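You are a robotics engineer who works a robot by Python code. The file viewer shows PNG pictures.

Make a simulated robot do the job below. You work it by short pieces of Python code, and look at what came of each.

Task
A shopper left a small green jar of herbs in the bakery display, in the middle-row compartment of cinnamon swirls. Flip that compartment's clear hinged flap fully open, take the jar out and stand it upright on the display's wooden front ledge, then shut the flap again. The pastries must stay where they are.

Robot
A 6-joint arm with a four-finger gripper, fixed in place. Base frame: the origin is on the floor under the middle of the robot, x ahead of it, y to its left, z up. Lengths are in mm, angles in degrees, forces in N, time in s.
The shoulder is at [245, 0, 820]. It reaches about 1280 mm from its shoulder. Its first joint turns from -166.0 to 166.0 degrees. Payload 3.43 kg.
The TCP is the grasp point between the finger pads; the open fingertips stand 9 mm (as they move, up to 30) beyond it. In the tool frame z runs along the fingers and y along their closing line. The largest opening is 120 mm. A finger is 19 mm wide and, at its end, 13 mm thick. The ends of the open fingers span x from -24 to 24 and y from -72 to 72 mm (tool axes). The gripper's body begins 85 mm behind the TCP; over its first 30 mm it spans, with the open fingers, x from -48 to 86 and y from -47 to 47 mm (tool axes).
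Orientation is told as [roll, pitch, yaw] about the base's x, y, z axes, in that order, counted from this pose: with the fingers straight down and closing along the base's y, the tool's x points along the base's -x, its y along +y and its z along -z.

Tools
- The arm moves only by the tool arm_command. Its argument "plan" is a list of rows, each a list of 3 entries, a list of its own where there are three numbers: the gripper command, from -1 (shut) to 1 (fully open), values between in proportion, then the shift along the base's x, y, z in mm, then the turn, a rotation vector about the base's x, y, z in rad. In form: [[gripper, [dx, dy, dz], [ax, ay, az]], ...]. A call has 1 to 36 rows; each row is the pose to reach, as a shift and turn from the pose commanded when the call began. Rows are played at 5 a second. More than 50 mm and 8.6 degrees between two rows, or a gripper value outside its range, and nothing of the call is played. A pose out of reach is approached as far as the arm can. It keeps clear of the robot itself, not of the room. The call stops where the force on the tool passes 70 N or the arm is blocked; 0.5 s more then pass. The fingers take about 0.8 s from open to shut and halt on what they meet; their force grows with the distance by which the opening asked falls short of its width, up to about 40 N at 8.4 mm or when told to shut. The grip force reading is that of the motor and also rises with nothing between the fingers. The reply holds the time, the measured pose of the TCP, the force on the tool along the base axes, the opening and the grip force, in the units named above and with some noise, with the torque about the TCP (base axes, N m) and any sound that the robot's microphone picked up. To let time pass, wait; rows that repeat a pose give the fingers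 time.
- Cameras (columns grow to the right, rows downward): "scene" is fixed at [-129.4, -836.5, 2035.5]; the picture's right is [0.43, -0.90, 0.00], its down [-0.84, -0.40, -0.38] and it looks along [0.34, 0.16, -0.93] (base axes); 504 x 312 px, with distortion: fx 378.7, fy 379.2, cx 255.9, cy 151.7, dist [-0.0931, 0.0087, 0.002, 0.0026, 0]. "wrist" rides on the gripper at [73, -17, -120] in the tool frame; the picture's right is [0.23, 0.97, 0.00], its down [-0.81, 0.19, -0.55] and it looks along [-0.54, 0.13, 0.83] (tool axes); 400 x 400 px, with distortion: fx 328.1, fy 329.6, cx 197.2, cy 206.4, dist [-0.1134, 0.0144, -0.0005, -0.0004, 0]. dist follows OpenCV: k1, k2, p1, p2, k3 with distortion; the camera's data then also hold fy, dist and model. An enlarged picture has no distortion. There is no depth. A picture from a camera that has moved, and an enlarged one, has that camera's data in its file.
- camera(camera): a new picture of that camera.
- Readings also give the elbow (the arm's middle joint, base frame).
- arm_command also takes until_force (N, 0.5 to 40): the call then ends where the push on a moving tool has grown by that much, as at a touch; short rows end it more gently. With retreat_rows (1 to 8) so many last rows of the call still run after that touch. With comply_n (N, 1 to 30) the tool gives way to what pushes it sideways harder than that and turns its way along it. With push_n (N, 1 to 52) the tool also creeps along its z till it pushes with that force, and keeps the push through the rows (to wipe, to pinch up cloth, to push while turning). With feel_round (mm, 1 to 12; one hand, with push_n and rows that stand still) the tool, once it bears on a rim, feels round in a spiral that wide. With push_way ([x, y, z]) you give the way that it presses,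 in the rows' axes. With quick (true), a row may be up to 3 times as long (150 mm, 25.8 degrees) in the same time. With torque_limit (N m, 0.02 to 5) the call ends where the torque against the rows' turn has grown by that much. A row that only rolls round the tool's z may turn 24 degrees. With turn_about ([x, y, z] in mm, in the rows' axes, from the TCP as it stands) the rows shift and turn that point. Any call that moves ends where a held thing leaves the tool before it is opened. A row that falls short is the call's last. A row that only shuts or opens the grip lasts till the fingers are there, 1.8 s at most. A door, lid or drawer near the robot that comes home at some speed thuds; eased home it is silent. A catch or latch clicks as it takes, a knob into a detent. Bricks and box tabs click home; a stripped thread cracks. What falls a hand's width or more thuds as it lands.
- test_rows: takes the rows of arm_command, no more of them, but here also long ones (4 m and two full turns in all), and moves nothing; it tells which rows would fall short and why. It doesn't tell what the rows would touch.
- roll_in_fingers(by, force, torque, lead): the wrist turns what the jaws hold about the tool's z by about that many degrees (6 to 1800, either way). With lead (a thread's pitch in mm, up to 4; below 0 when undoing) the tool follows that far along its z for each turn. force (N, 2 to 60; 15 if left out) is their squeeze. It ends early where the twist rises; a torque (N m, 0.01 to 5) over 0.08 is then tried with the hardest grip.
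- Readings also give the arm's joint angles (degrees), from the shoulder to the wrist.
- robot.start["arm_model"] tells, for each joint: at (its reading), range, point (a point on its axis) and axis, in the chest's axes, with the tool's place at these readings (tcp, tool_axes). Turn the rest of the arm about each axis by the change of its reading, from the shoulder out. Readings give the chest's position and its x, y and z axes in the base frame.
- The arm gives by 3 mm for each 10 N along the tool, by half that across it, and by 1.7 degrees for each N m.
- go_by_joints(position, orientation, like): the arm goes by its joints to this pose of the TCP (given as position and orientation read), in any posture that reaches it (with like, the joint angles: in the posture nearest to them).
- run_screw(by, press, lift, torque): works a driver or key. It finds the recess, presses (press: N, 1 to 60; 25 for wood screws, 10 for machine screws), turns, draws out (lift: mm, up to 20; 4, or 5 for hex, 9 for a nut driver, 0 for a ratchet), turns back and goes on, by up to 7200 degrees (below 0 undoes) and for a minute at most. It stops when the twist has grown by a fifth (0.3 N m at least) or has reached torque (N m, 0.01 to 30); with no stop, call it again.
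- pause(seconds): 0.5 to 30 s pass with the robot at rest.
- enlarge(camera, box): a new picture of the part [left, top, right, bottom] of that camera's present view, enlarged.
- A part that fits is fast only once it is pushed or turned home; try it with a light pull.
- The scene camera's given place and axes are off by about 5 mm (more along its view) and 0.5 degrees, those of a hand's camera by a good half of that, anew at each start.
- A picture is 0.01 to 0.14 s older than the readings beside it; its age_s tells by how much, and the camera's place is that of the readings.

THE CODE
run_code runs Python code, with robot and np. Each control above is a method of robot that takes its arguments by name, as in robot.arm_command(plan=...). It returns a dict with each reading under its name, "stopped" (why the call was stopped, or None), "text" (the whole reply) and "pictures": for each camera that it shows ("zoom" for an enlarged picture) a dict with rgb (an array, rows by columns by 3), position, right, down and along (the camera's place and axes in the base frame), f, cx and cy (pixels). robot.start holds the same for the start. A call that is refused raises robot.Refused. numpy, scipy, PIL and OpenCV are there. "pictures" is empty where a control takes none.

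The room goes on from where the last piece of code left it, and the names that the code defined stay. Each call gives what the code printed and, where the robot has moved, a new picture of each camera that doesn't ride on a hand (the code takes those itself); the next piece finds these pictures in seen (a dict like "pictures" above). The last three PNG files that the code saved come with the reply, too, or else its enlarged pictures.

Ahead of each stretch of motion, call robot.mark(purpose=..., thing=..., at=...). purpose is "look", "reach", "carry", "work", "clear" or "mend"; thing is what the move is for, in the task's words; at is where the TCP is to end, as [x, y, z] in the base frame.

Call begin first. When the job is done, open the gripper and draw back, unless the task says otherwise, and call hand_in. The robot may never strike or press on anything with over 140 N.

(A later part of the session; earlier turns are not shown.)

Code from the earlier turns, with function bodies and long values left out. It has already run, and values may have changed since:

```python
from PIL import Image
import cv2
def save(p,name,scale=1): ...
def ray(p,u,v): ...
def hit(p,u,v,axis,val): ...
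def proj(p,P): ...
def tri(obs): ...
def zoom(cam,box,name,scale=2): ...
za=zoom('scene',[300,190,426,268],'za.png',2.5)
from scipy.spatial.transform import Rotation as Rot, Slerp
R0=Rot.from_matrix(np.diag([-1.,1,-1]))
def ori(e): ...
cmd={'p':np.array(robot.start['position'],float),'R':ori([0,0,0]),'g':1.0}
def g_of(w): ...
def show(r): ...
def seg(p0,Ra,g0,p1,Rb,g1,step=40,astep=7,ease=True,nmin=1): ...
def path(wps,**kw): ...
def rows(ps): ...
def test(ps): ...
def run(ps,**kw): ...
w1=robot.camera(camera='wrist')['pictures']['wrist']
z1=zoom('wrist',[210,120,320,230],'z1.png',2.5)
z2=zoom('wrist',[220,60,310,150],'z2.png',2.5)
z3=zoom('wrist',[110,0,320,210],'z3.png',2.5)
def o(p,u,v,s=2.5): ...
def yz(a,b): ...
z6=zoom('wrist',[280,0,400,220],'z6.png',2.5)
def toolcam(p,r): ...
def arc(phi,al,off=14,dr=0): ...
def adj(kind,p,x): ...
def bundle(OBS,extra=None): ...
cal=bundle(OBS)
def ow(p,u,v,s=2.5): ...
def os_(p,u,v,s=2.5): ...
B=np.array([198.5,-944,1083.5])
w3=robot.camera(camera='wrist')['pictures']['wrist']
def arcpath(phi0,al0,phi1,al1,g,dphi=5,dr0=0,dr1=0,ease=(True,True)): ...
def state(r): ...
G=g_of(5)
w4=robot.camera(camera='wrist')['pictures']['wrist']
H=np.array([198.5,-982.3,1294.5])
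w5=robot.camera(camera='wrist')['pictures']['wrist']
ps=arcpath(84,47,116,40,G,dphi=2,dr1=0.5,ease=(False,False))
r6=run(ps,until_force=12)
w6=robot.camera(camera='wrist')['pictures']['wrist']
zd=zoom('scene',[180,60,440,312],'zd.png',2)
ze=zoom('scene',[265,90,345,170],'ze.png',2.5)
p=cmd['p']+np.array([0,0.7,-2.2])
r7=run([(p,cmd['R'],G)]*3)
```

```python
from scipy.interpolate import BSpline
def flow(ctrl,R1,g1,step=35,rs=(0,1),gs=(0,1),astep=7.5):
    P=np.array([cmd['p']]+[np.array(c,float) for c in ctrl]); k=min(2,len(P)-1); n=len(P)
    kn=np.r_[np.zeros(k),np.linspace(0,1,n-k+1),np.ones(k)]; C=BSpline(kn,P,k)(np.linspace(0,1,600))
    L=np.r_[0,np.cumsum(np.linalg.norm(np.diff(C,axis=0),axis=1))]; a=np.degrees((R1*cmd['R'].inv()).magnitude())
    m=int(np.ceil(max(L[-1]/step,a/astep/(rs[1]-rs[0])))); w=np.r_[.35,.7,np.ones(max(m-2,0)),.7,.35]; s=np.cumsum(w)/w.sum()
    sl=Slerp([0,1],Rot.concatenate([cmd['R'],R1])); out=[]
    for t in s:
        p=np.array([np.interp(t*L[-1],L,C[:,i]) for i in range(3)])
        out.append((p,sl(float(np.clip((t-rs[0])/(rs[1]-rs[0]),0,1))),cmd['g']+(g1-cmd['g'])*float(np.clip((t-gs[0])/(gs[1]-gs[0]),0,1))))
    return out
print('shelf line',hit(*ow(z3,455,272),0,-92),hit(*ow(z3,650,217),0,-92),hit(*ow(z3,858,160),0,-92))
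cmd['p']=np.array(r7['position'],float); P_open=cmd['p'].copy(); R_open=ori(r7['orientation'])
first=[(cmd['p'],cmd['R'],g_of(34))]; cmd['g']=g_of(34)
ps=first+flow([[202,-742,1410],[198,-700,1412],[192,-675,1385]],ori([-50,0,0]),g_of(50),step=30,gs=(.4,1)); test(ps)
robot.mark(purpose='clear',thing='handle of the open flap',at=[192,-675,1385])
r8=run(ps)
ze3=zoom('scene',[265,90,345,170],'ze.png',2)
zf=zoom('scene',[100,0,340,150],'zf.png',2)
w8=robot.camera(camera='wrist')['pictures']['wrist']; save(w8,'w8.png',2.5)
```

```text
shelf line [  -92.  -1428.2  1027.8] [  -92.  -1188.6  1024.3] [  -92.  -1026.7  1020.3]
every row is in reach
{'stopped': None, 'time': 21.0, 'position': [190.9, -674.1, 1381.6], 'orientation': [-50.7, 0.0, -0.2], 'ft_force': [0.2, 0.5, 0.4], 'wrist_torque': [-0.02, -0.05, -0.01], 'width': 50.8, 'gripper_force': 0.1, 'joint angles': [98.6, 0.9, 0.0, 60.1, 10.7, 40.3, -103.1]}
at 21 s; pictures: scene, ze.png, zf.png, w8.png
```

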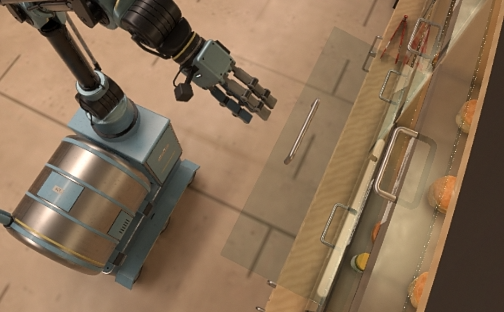

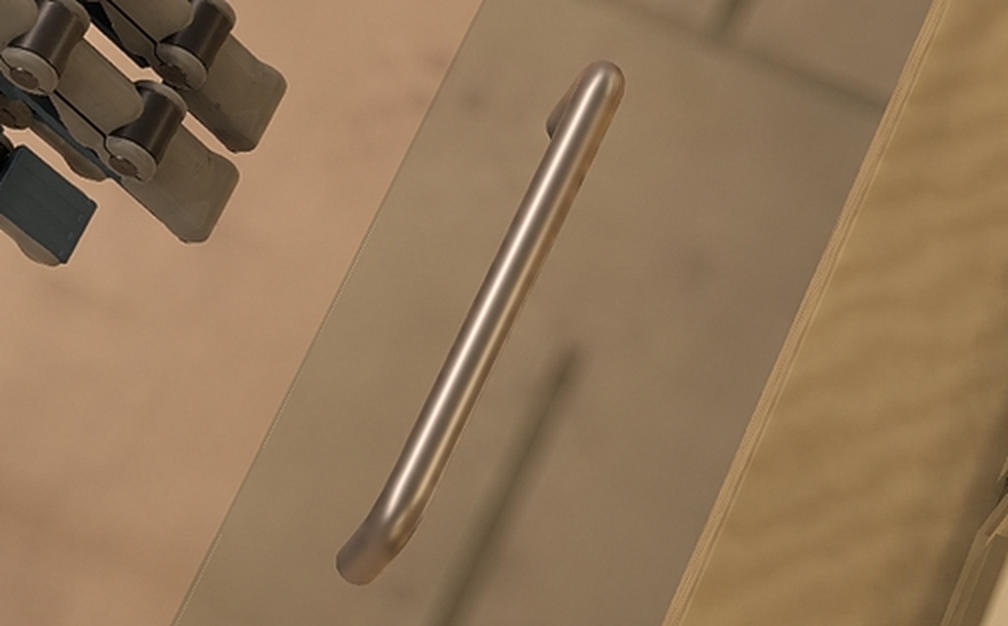

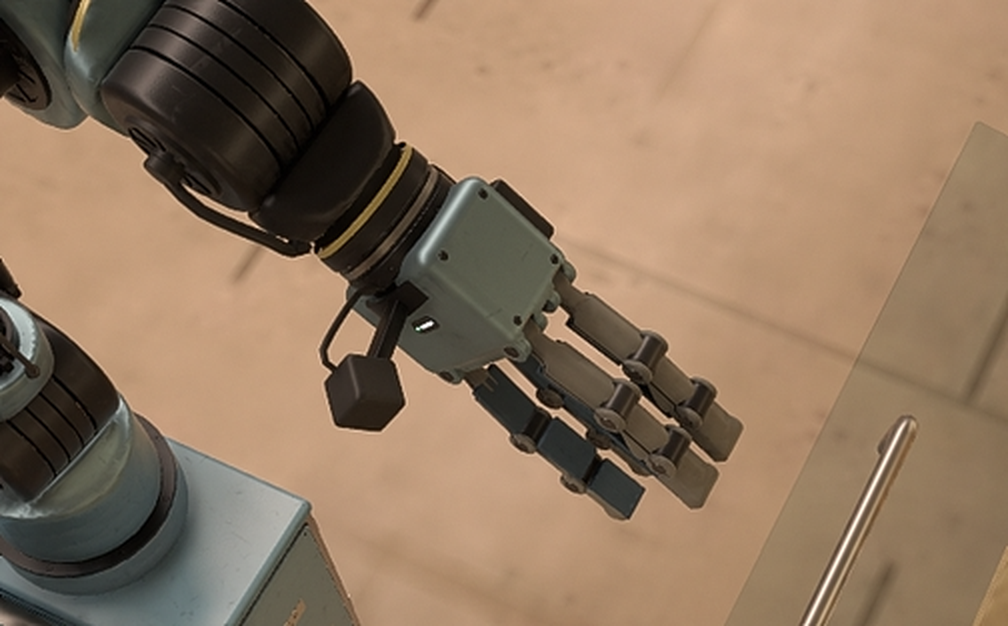

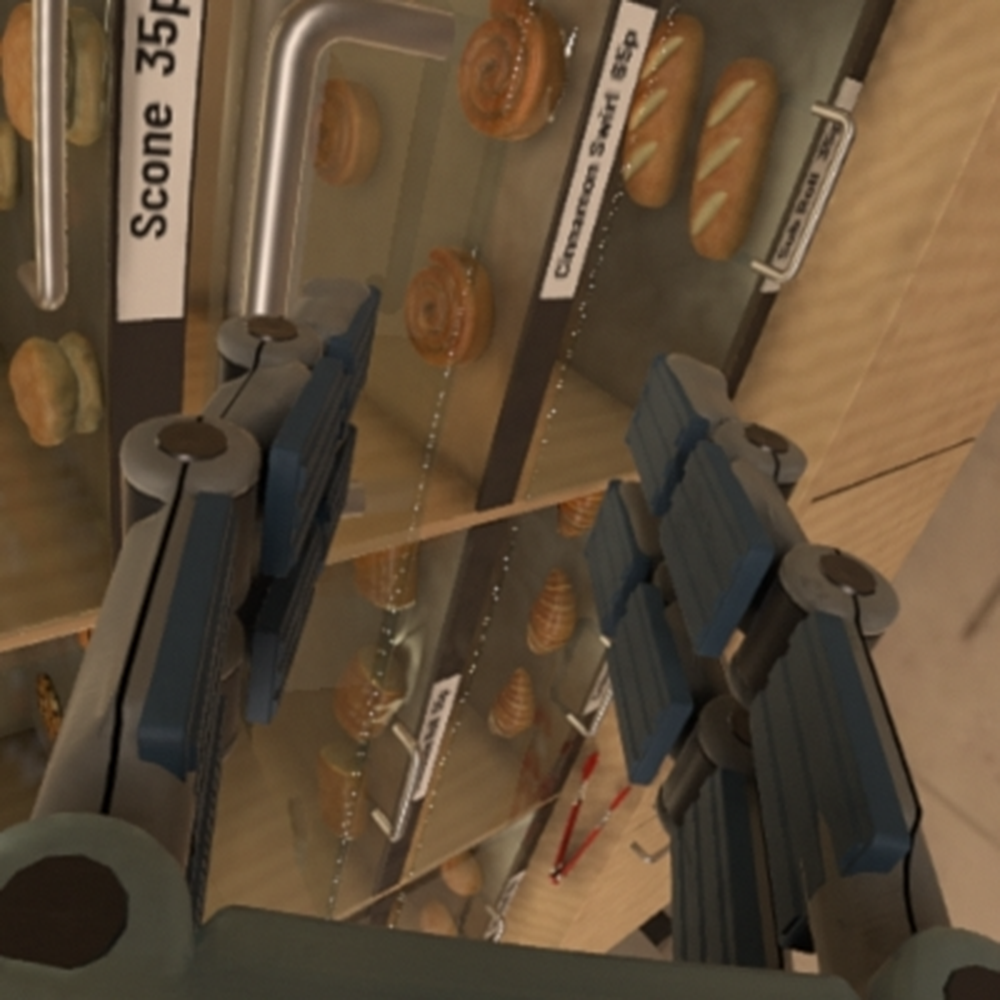

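```python
print('open bar',yz(os_(ze3,500,290,2),ow(w8,282,180)))
print('edge',yz(os_(ze3,330,308,2),ow(w8,436,430)))
print('ledge edge',yz(os_(ze3,790,320,2),ow(w8,880,270)))
print('low bar',yz(os_(za,280,320),ow(w8,822,200)))
def jarR(al,yaw=0):
    a=np.radians(al); z=np.array([0,-np.cos(a),-np.sin(a)]); x=np.array([0,-np.sin(a),np.cos(a)])
    return Rot.from_euler('z',yaw,degrees=True)*Rot.from_matrix(np.stack([x,np.cross(z,x),z],1))*R0.inv()
def spheres(p,R,g):
    M=(R*R0).as_matrix(); h=(g+1)*30
    S=[((sx*14,sy*(h+7),zz),15) for sx in(-1,1) for sy in(-1,1) for zz in (15,-20,-50)]+[((0,0,-115),62),((0,0,-180),50),((0,0,-243),75),((80,-19,-130),28)]
    out=[(p+M@np.array(c),r) for c,r in S]; w=p-243*M[:,2]; d=w[:2]-np.array([245,0]); d/=np.linalg.norm(d)
    out.append((w-100*np.r_[d,0],85)); return out
def clear(ps,a=(-986,1292),b=(-739,1338)):
    a=np.array(a,float);b=np.array(b,float);res=[]
    for p,R,g in ps:
        m=1e9
        for c,r in spheres(p,R,g):
            t=np.clip((c[1:]-a)@(b-a)/((b-a)@(b-a)),0,1); m=min(m,np.linalg.norm(c[1:]-a-t*(b-a))-r)
        res.append(int(m))
    return res
cmd['p']=np.array(r8['position'],float)
ps=flow([[150,-672,1215],[80,-765,1105],[65,-935,1108]],jarR(25),g_of(80),rs=(0,.85),gs=(.3,.9),step=36)
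print(len(ps),clear(ps)); test(ps)
```

```text
open bar (array([ 195.9, -780.2, 1369.4]), np.float64(169.2643390976936))
edge (array([ 187.2, -739.5, 1337.9]), np.float64(222.43113784618237))
ledge edge (array([ 516.8, -862.4,  809.5]), np.float64(224.06882600610092))
low bar (array([ 193.6, -943.8,  788.7]), np.float64(194.9193144509651))
17 [42, 27, 15, 26, 50, 69, 89, 81, 73, 65, 60, 61, 63, 62, 58, 54, 52]
would fall short: row 10, 11, 12, 13, 14, 15, 16, 17 (row 10: joint 6 at its end (1 is at the shoulder); short by 11.0 mm and 3.0 degrees; another posture of the arm reaches the last pose)
at 21 s; pictures: scene
```

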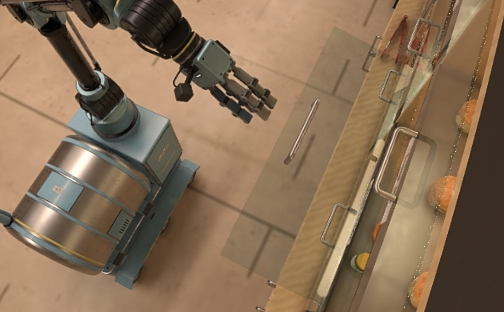

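```python
def jarD(al):
    a=np.radians(al); z=np.array([0,-np.cos(a),-np.sin(a)]); x=-np.array([0,-np.sin(a),np.cos(a)])
    return Rot.from_matrix(np.stack([x,np.cross(z,x),z],1))*R0.inv()
ps=flow([[160,-655,1245],[80,-780,1115],[65,-935,1108]],jarD(25),g_of(80),rs=(0,.85),gs=(.3,.9),step=36)
c=clear(ps); t=robot.test_rows(plan=rows(ps))['text']; print(len(ps),c,t)
if t.startswith('every') and min(c)>20:
    robot.mark(purpose='reach',thing='small green jar of herbs',at=[65,-935,1108])
    r9=run(ps)
    w9=robot.camera(camera='wrist')['pictures']['wrist']; save(w9,'w9.png',2.5)
    zg=zoom('scene',[280,210,410,300],'zg.png',2.5)
```

```text
17 [43, 30, 21, 30, 49, 67, 83, 92, 92, 93, 96, 100, 86, 74, 62, 56, 54] every row is in reach
{'stopped': None, 'time': 24.8, 'position': [68.5, -936.3, 1108.6], 'orientation': [0.0, -65.1, -90.6], 'ft_force': [-0.2, -0.1, 0.0], 'wrist_torque': [-0.06, 0.01, -0.04], 'width': 78.4, 'gripper_force': 0.1, 'joint angles': [105.0, 24.0, 0.0, 98.1, 28.7, 28.7, -31.1]}
at 25 s; pictures: scene, w9.png, zg.png
```

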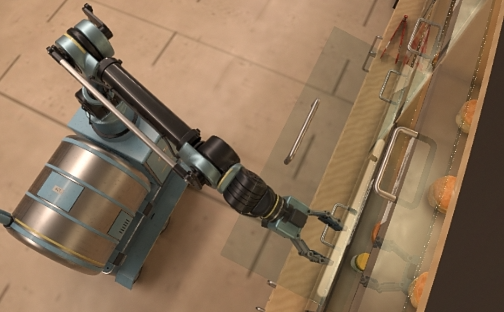

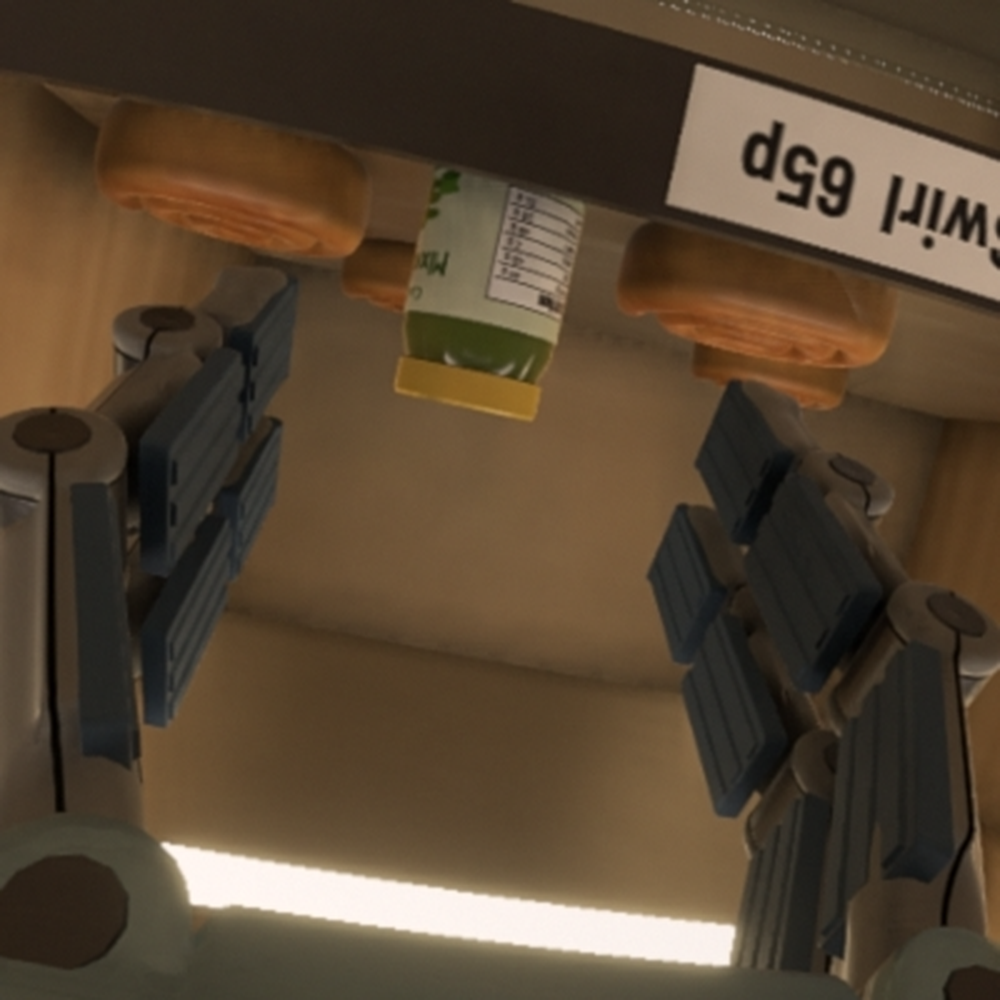

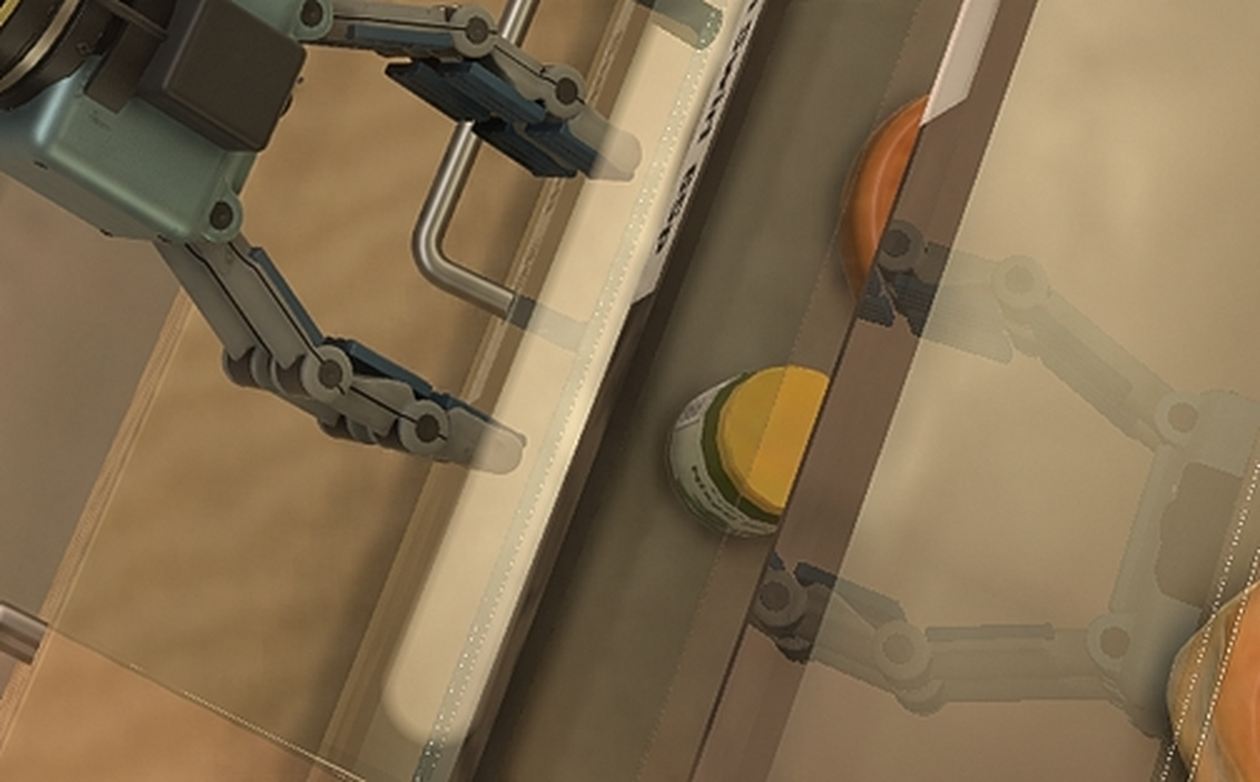

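```python
print('lid',tri([ow(w9,464,404),os_(zg,793,437),ow(z2,297,500)]))
print('lid w9',hit(*ow(w9,394,391),1,-1033.5),hit(*ow(w9,535,420),1,-1033.5),'body',hit(*ow(w9,404,315),1,-1033.5),hit(*ow(w9,556,345),1,-1033.5),hit(*ow(w9,436,168),1,-1033.5),hit(*ow(w9,585,203),1,-1033.5))
print('label',tri([ow(w9,667,203),ow(z1,630,69),os_(za,482,528)]), 'lip top',hit(*ow(w9,500,180),1,-1000))
from PIL import ImageDraw
ims=[]
for w in (w4,w6,w8,w1):
    im=Image.fromarray(w['rgb'].astype(np.uint8)).resize((1000,1000),Image.LANCZOS); d=ImageDraw.Draw(im)
    for (y,z,c) in [(-868,700,'red'),(-992,700,'blue')]:
        for u,v in (proj(adj('w',w,cal),[[x,y,z] for x in range(100,900,50)])+.5)*2.5: d.ellipse([u-2,v-2,u+2,v+2],fill=c)
    ims.append(im.crop((620,0,1000,800)))
M=Image.new('RGB',(380*4,800)); [M.paste(im,(380*i,0)) for i,im in enumerate(ims)]; M.save('led.png')
```

```text
lid (array([   63.1, -1033.2,  1096.2]), [0.8664433296751232, 0.5247095118972919, 0.39042164848935607])
lid w9 [   42.1 -1033.5  1096.6] [   83.2 -1033.5  1096.2] body [   40.6 -1033.5  1075.3] [   84.5 -1033.5  1074.1] [   41.1 -1033.5  1033.9] [   84.  -1033.5  1033.5]
label (array([  98.3, -991.1, 1039.7]), [1.4234474737960405, 0.6140551367606147, 0.8317807945100658]) lip top [   57.8 -1000.   1041.7]
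at 25 s; pictures: led.png
```

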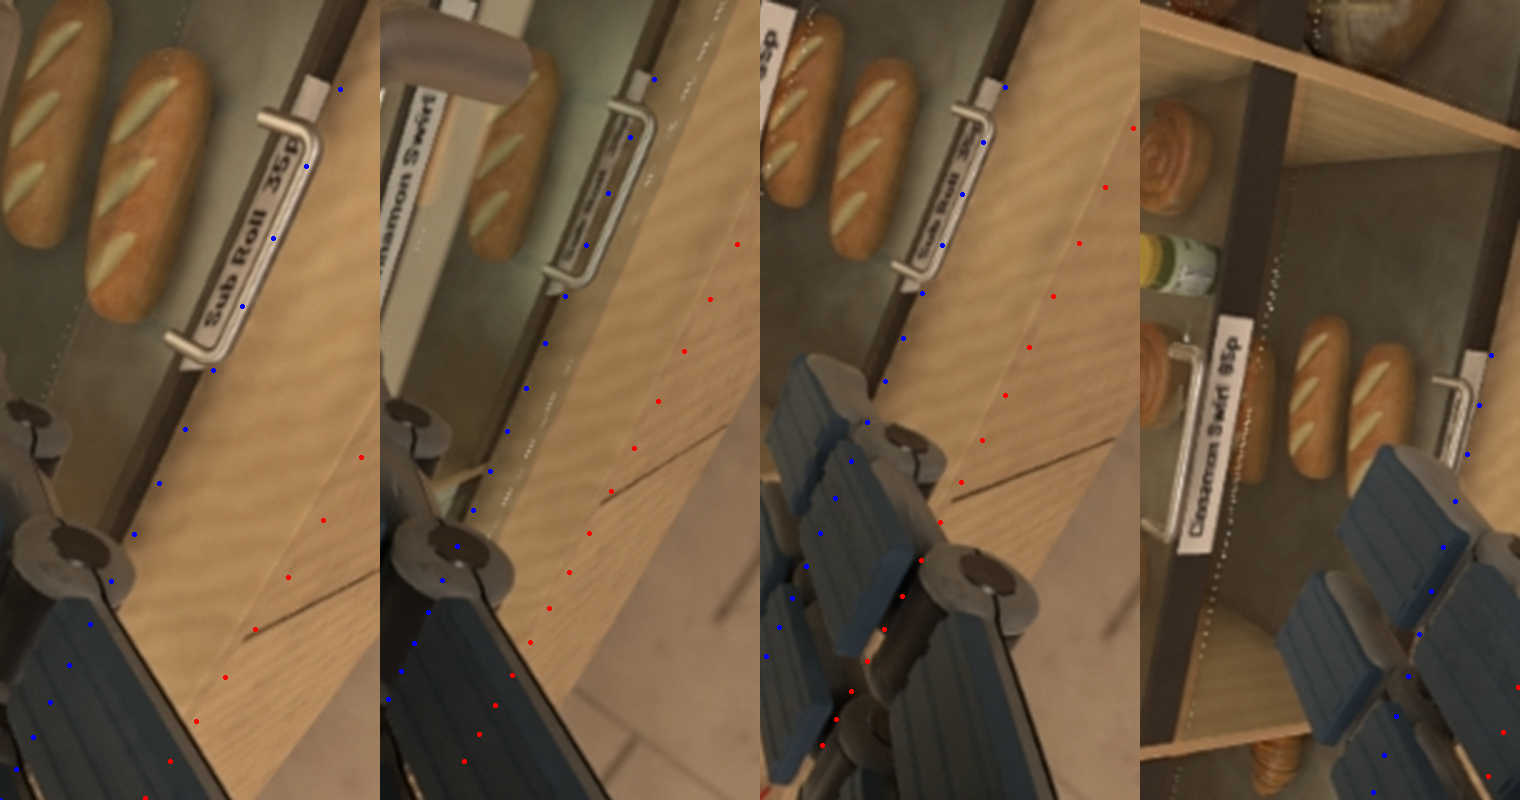

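```python
def rect(kind,p,z,xr=(-100,560),yr=(-1030,-800),s=2):
    xs=np.arange(xr[0],xr[1],1/s);ys=np.arange(yr[0],yr[1],1/s);X,Y=np.meshgrid(xs,ys)
    uv=proj(adj(kind,p,cal),np.stack([X.ravel(),Y.ravel(),np.full(X.size,z)],1)).astype(np.float32).reshape(*X.shape,2)
    return cv2.remap(p['rgb'].astype(np.uint8),uv[...,0],uv[...,1],cv2.INTER_CUBIC)
zh=zoom('scene',[250,110,420,312],'zh.png',2)
tiles=[]
for kind,p in (('w',w4),('w',w5),('w',w8),('w',w3),('w',z6),('s',zh)):
    im=Image.fromarray(rect(kind,p,715,xr=(50,560),yr=(-1030,-830),s=1.5)); d=ImageDraw.Draw(im)
    for y in range(-1020,-830,20): d.line([0,(y+1030)*1.5,12,(y+1030)*1.5],fill='white'); d.text((14,(y+1030)*1.5-5),str(y),fill='white'); d.line([380,(y+1030)*1.5,386,(y+1030)*1.5],fill='red')
    tiles.append(im)
W,Hh=tiles[0].size; M=Image.new('RGB',(W*2,Hh*3)); [M.paste(t,((i%2)*W,(i//2)*Hh)) for i,t in enumerate(tiles)]; M.save('led.png')
for p in (w4,w5,w8,w3,z6): print(p['position'])
```

```text
[ 129.6 -706.8 1261.5]
[ 127.8 -688.9 1418.3]
[ 117.8 -590.  1471. ]
[ 127.9 -823.1 1144.9]
[  89.7 -446.6 1448.4]
at 25 s; pictures: zh.png, led.png
```

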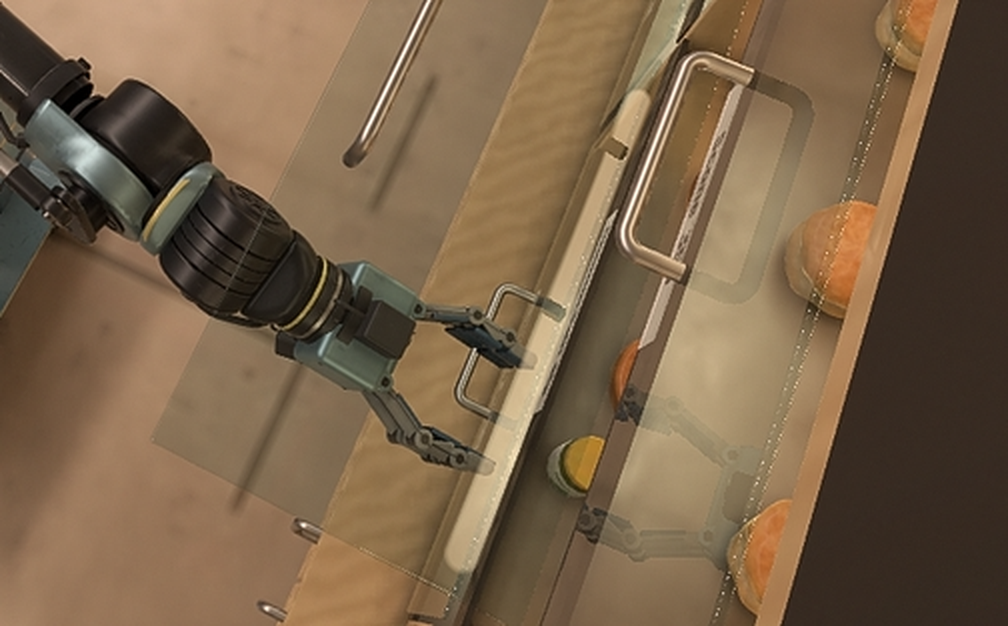

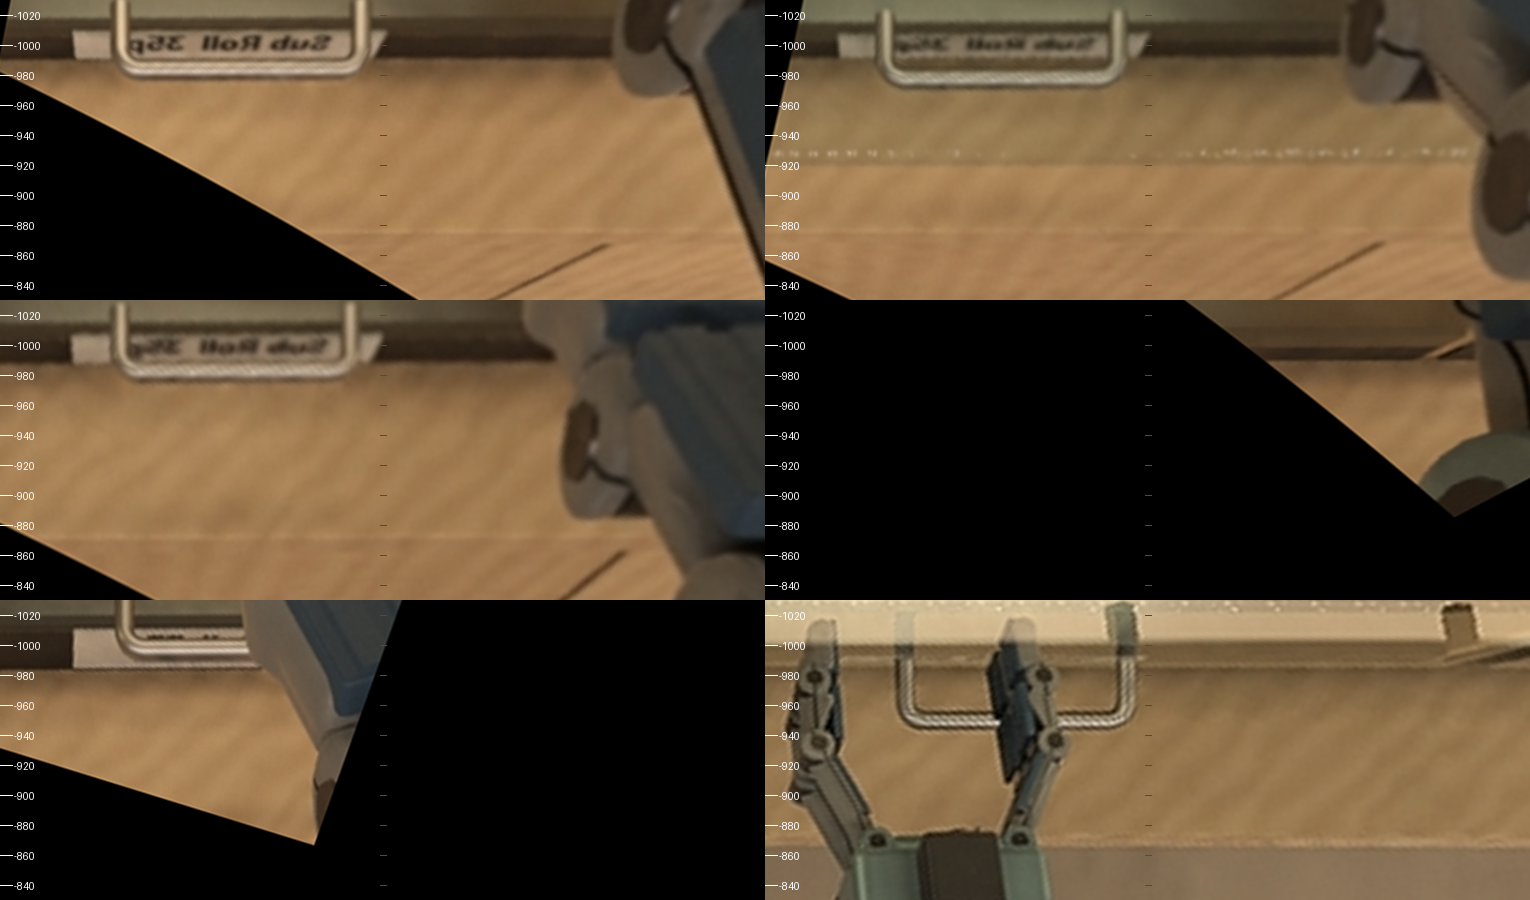

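```python
cmd['p']=np.array(r9['position'],float)+np.array([-1.0,0,0])
pj=np.array([63,-1033.2+8*.866,1063+4.])
ps=flow([[63,-980,1094],pj],jarD(30),g_of(68),rs=(0,.7),gs=(0,.6),step=24)
print(len(ps),clear(ps)); test(ps)
robot.mark(purpose='reach',thing='small green jar of herbs',at=[float(x) for x in pj])
r10=run(ps); print(pj)
w10=robot.camera(camera='wrist')['pictures']['wrist']; save(w10,'w10.png',2.5)
zg=zoom('scene',[280,210,410,300],'zg.png',2)
```

```text
7 [52, 51, 49, 48, 51, 55, 57]
every row is in reach
{'stopped': None, 'time': 26.6, 'position': [61.3, -1025.8, 1066.3], 'orientation': [-0.2, -60.2, -90.3], 'ft_force': [-0.1, -0.7, -0.2], 'wrist_torque': [0.02, -0.02, 0.0], 'width': 67.8, 'gripper_force': 0.0, 'joint angles': [103.6, 36.6, 0.0, 94.1, 21.9, 32.4, -24.7]}
[   63.  -1026.3  1067. ]
at 27 s; pictures: scene, w10.png, zg.png
```

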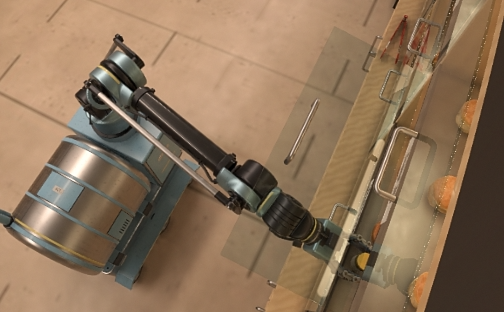

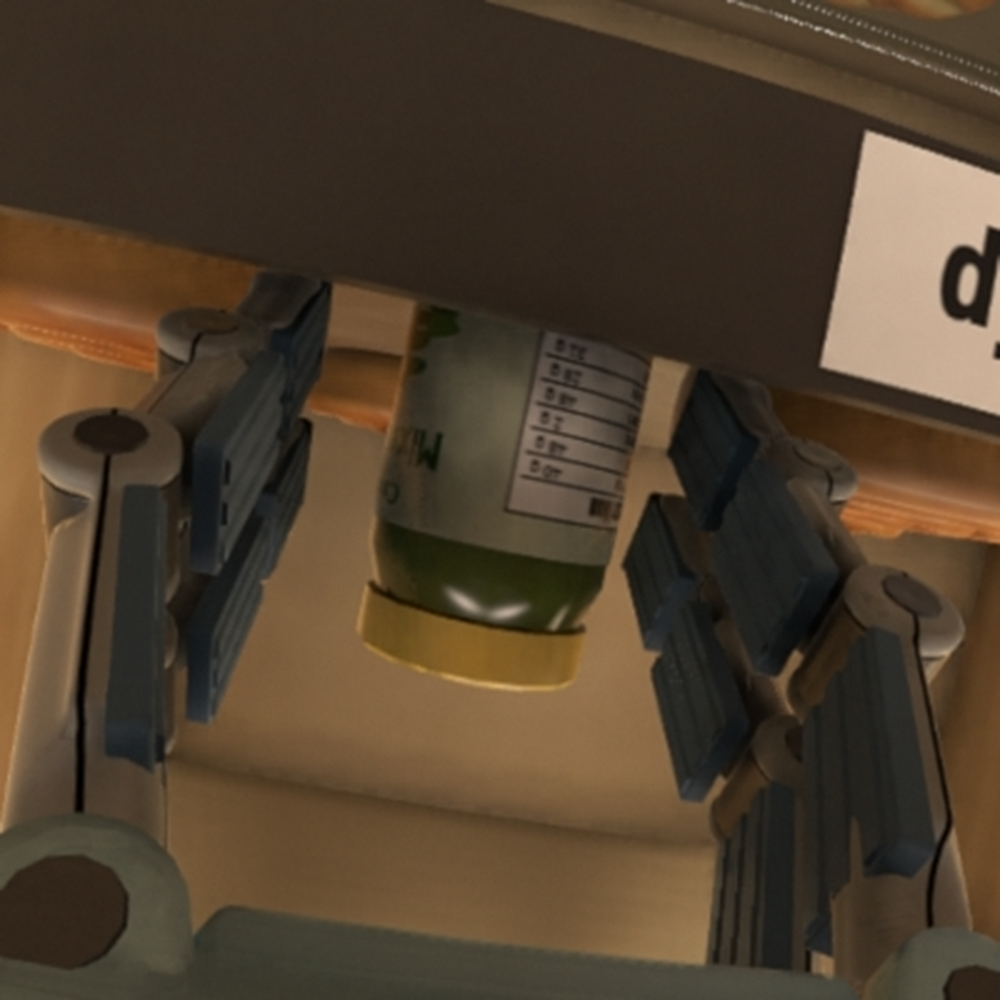

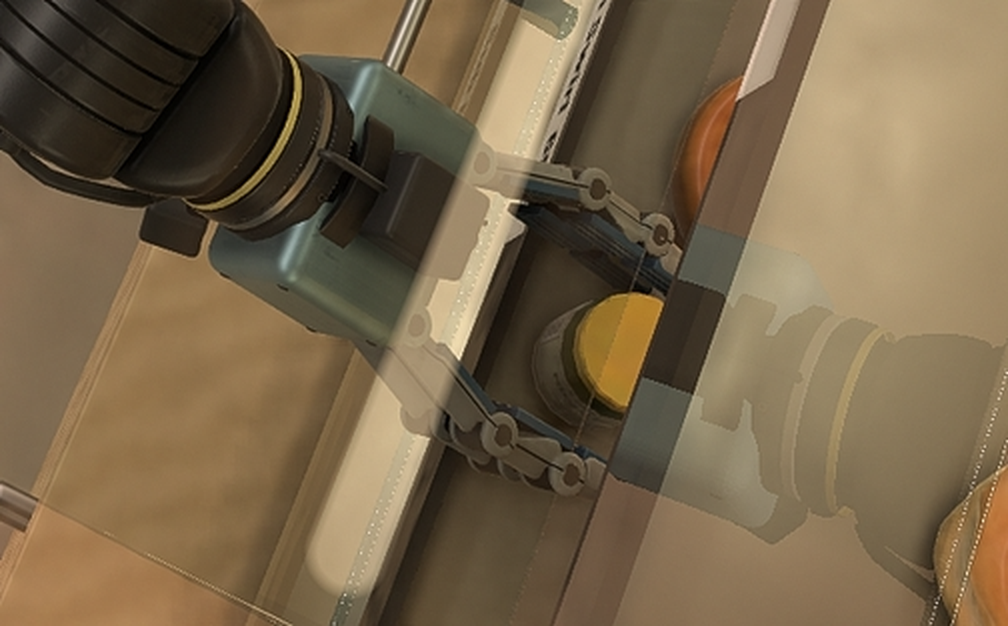

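```python
print(hit(*ow(w10,394,400),1,-1033.2),hit(*ow(w10,635,455),1,-1033.2))
p=cmd['p']+np.array([2,0,0]); GJ=g_of(37)
robot.mark(purpose='reach',thing='small green jar of herbs',at=[63,-1026,1067])
r11=run([(p,cmd['R'],g_of(56)),(p,cmd['R'],GJ)])
w11=robot.camera(camera='wrist')['pictures']['wrist']; save(w11,'w11.png',2)
```

```text
[   38.9 -1033.2  1055. ] [   83.5 -1033.2  1055.6]
{'stopped': None, 'time': 27.8, 'position': [64.3, -1025.4, 1065.2], 'orientation': [-0.3, -60.3, -90.3], 'ft_force': [-0.4, -0.3, 0.9], 'wrist_torque': [-0.02, -0.07, 0.01], 'width': 43.9, 'gripper_force': 23.8, 'joint angles': [103.4, 36.5, 0.0, 94.3, 21.7, 32.2, -24.5]}
at 28 s; pictures: scene, w11.png
```

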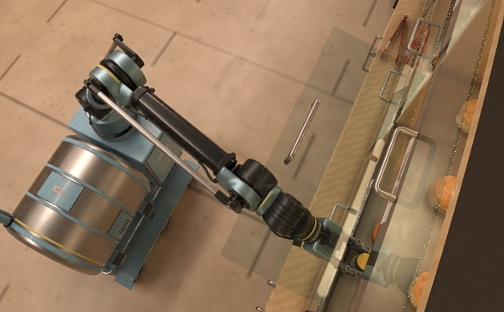

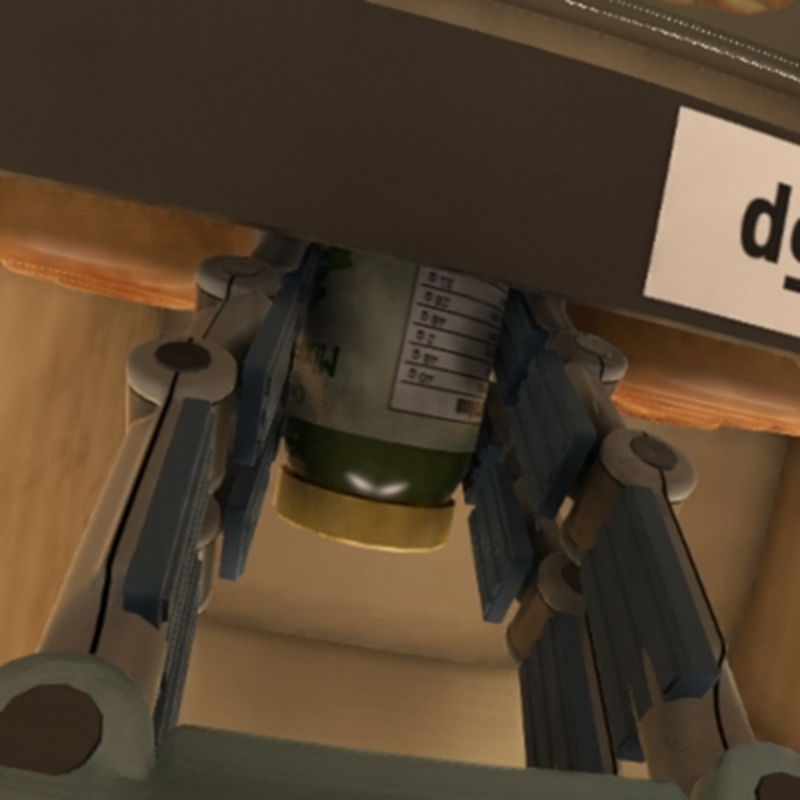

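```python
cmd['p']=np.array([64,-1025.6,1066.])
ps=flow([[64,-1026,1092],[64,-1020,1108],[58,-950,1108],[50,-912,1075],[45,-915,900],[45,-924,785]],cmd['R'],GJ,step=22)
ps=ps[:10]+ps[10:-4][1::2]+ps[-4:]
print(len(ps),clear(ps)); print(np.array([p for p,_,_ in ps])); t=robot.test_rows(plan=rows(ps))['text']; print(t)
if t.startswith('every'):
    robot.mark(purpose='carry',thing='small green jar of herbs, to the wooden front ledge',at=[45,-924,760])
    r12=run(ps)
    w12=robot.camera(camera='wrist')['pictures']['wrist']; save(w12,'w12.png',2.5)
    zg=zoom('scene',[250,210,380,312],'zg.png',2)
```

```text
18 [51, 37, 22, 23, 27, 34, 47, 65, 86, 107, 148, 189, 230, 271, 312, 332, 346, 353]
[[   64.  -1025.6  1073.4]
 [   64.  -1025.1  1088. ]
 [   63.6 -1016.   1104.9]
 [   61.9  -995.4  1107.8]
 [   60.   -974.4  1107.6]
 [   57.7  -953.9  1103.9]
 [   54.9  -935.3  1094.9]
 [   52.1  -922.7  1078.7]
 [   50.5  -917.3  1058.5]
 [   49.3  -914.8  1037.7]
 [   47.7  -913.4   995.8]
 [   46.7  -914.3   953.8]
 [   45.9  -916.    911.8]
 [   45.4  -918.2   869.9]
 [   45.1  -920.8   827.9]
 [   45.   -922.3   807. ]
 [   45.   -923.4   792.3]
 [   45.   -924.    785. ]]
every row is in reach
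{'stopped': None, 'time': 32.2, 'position': [45.8, -923.0, 785.6], 'orientation': [-0.4, -60.2, -90.3], 'ft_force': [0.3, -0.5, -0.3], 'wrist_torque': [0.01, -0.02, -0.01], 'width': 43.9, 'gripper_force': 23.9, 'joint angles': [106.4, 39.3, 0.0, 132.5, 25.8, 33.5, -29.5]}
at 32 s; pictures: scene, w12.png, zg.png
```

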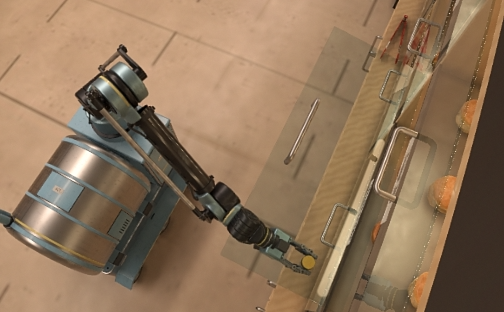

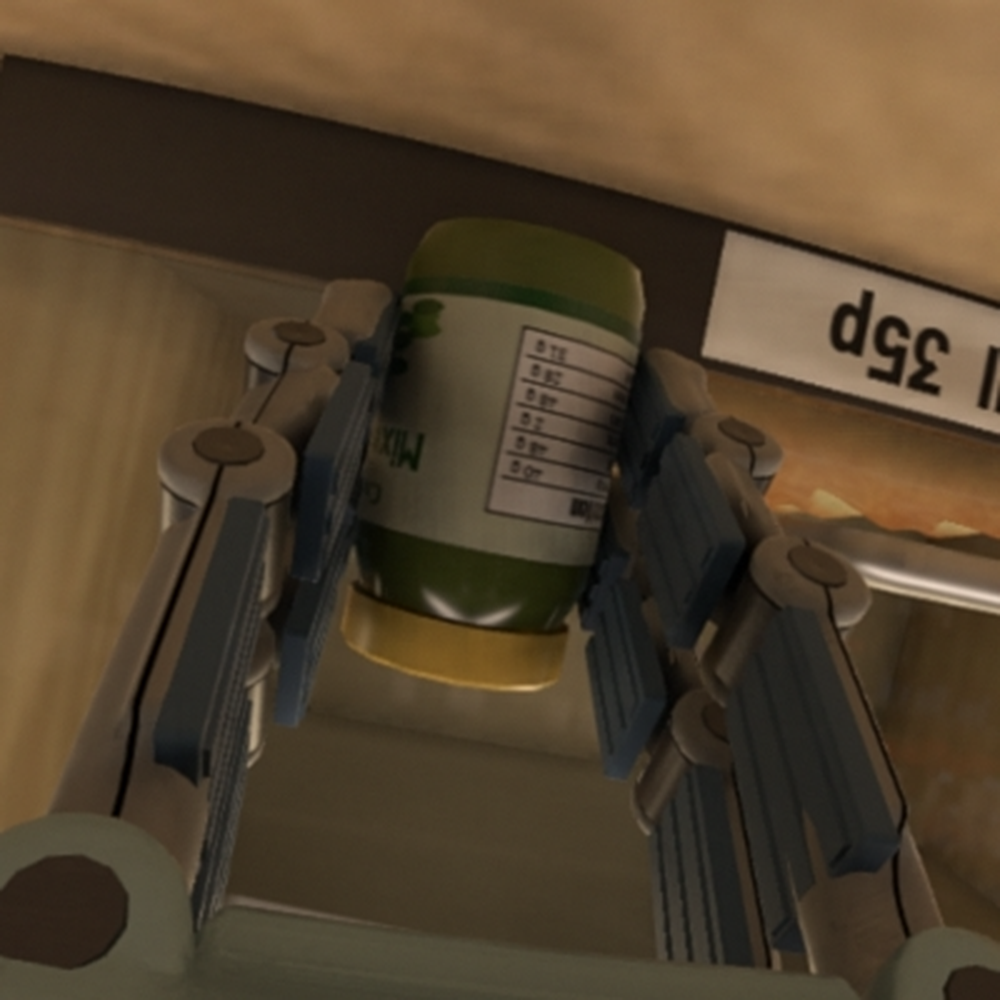

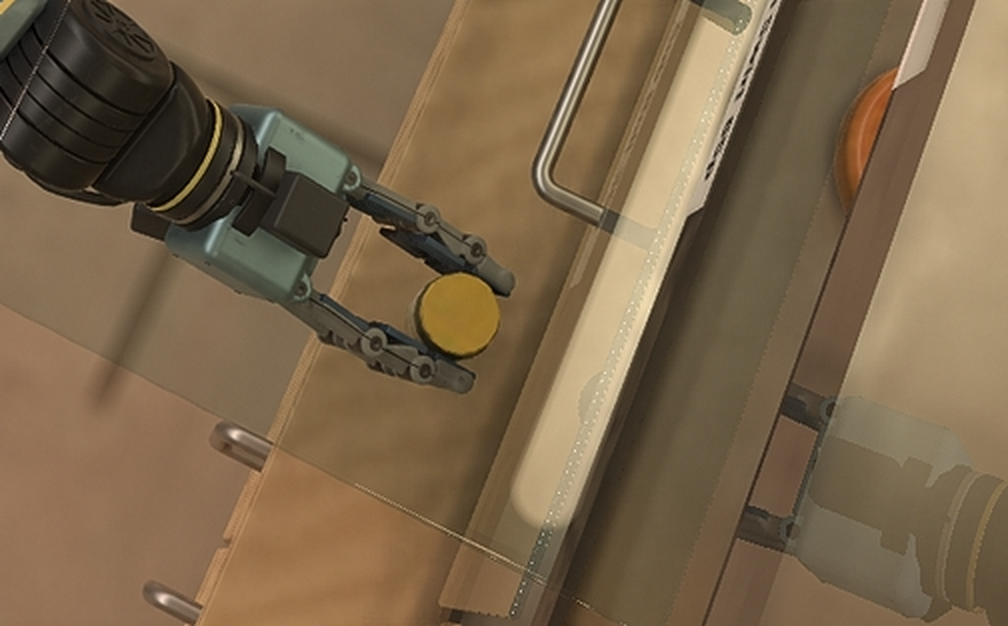

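```python
print('ledge back',hit(*ow(w12,500,160),1,-992),'label',hit(*ow(w12,727,232),1,-991.5),hit(*ow(w12,702,357),1,-991.5),'jar bottom',hit(*ow(w12,540,225),1,-911))
ps=[(np.array([45,-925,z]),cmd['R'],GJ) for z in np.arange(780,739,-5.)]
robot.mark(purpose='carry',thing='small green jar of herbs, onto the wooden front ledge',at=[45,-925,750])
r13=run(ps,until_force=4)
w13=robot.camera(camera='wrist')['pictures']['wrist']; save(w13,'w13.png',2.5)
```

```text
ledge back [  34.2 -992.   704.2] label [  96.3 -991.5  707.6] [  96.4 -991.5  741.2] jar bottom [  39.6 -911.   743. ]
time: 34.7
position: [45.5, -923.8, 747.1]
orientation: [-0.3, -60.3, -90.3]
ft_force: [-0.3, 0.0, -0.9]
wrist_torque: [-0.03, 0.0, -0.01]
width: 43.9
gripper_force: 24.0
joint angles: [106.3, 42.6, 0.0, 136.2, 25.9, 33.4, -29.5]
elbow: [152.4, -322.6, 1185.3]
joints allow a turn about the tool's z of: [200.0, -140.0]
chest position: [255.2, -0.6, 816.5]
chest axes: [[0.9999, 0.0, -0.0131], [0.0, 1.0, 0.0001], [0.0131, -0.0001, 0.9999]]
stopped in row 9: the force on the tool changed by as much as was asked; the commanded pose now lies on the row's line, as far along as the tool got
at 35 s; pictures: scene, w13.png
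```

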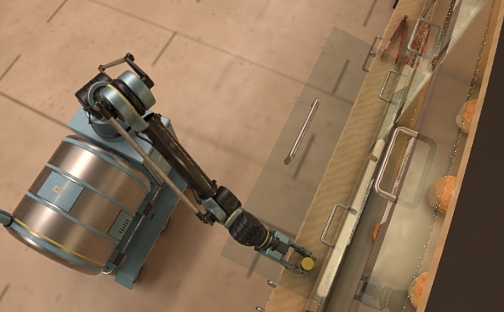

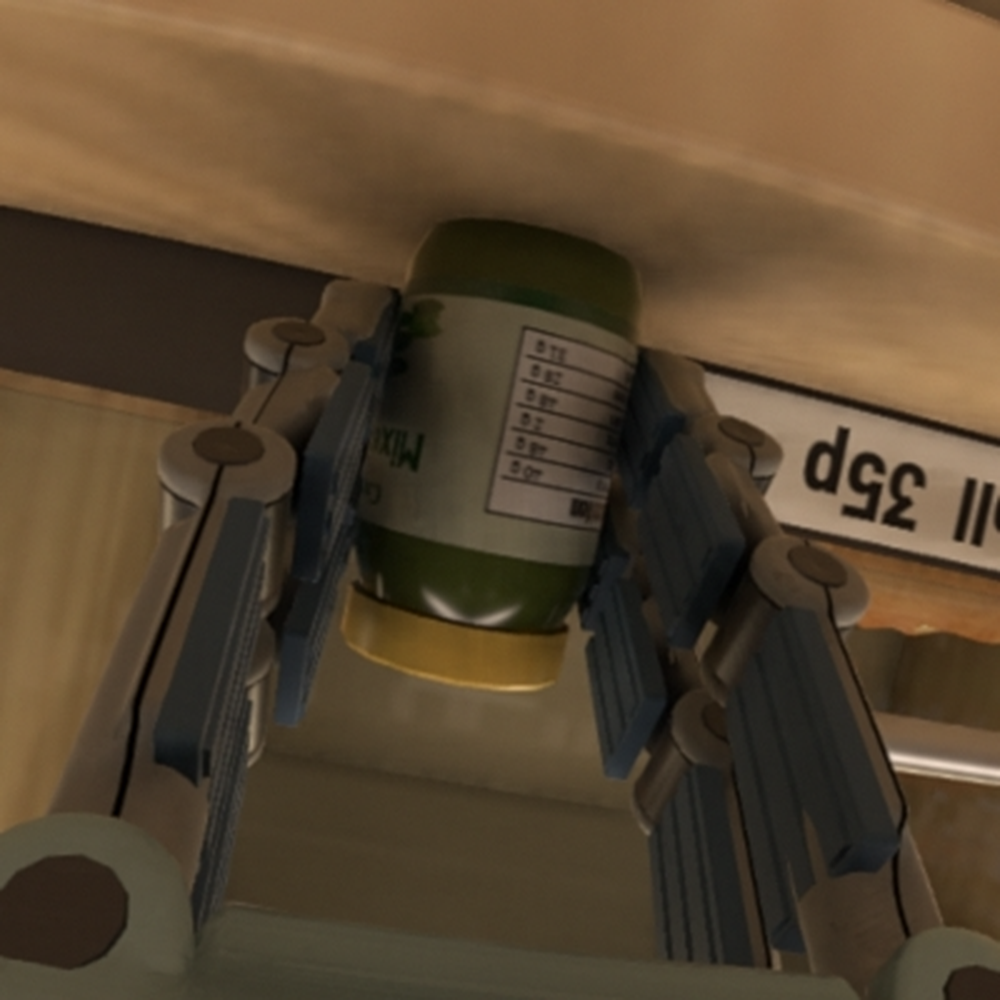

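```python
first=[(cmd['p'],cmd['R'],g_of(70))]; cmd['g']=g_of(70)
ps=first+flow([[46,-870,778],[50,-825,825]],cmd['R'],g_of(70),step=30); test(ps)
robot.mark(purpose='clear',thing='small green jar of herbs',at=[50,-825,825])
r14=run(ps)
w14=robot.camera(camera='wrist')['pictures']['wrist']; save(w14,'w14.png',2)
zg=zoom('scene',[250,210,380,312],'zg.png',2)
H=np.array([198.5,-984.2,1294.8]);B=np.array([198.5,-944.3,1083.5]);print(arc(100,44,off=0)[0])
cmd['p']=np.array(r14['position'],float)
pp,Rp=arc(100,44,off=58)
ps=flow([[100,-700,1000],[180,-655,1290],[198.5,-672,1405],pp],Rp,g_of(36),rs=(.05,.8),gs=(.2,.8),step=44)
print(pp,len(ps),clear(ps)); test(ps)
```

```text
every row is in reach
{'stopped': None, 'time': 37.0, 'position': [49.4, -825.4, 827.2], 'orientation': [-0.5, -60.3, -90.2], 'ft_force': [-0.5, 0.5, 0.7], 'wrist_torque': [0.02, 0.01, -0.01], 'width': 70.2, 'gripper_force': 0.0, 'joint angles': [108.5, 28.2, 0.0, 135.0, 28.7, 34.4, -33.0]}
[ 198.5 -783.  1370.8]
[ 198.5 -741.3 1411.1] 19 [326, 310, 286, 263, 242, 223, 207, 181, 155, 132, 113, 89, 66, 42, 33, 43, 41, 31, 29]
every row is in reach
at 37 s; pictures: scene, w14.png, zg.png
```

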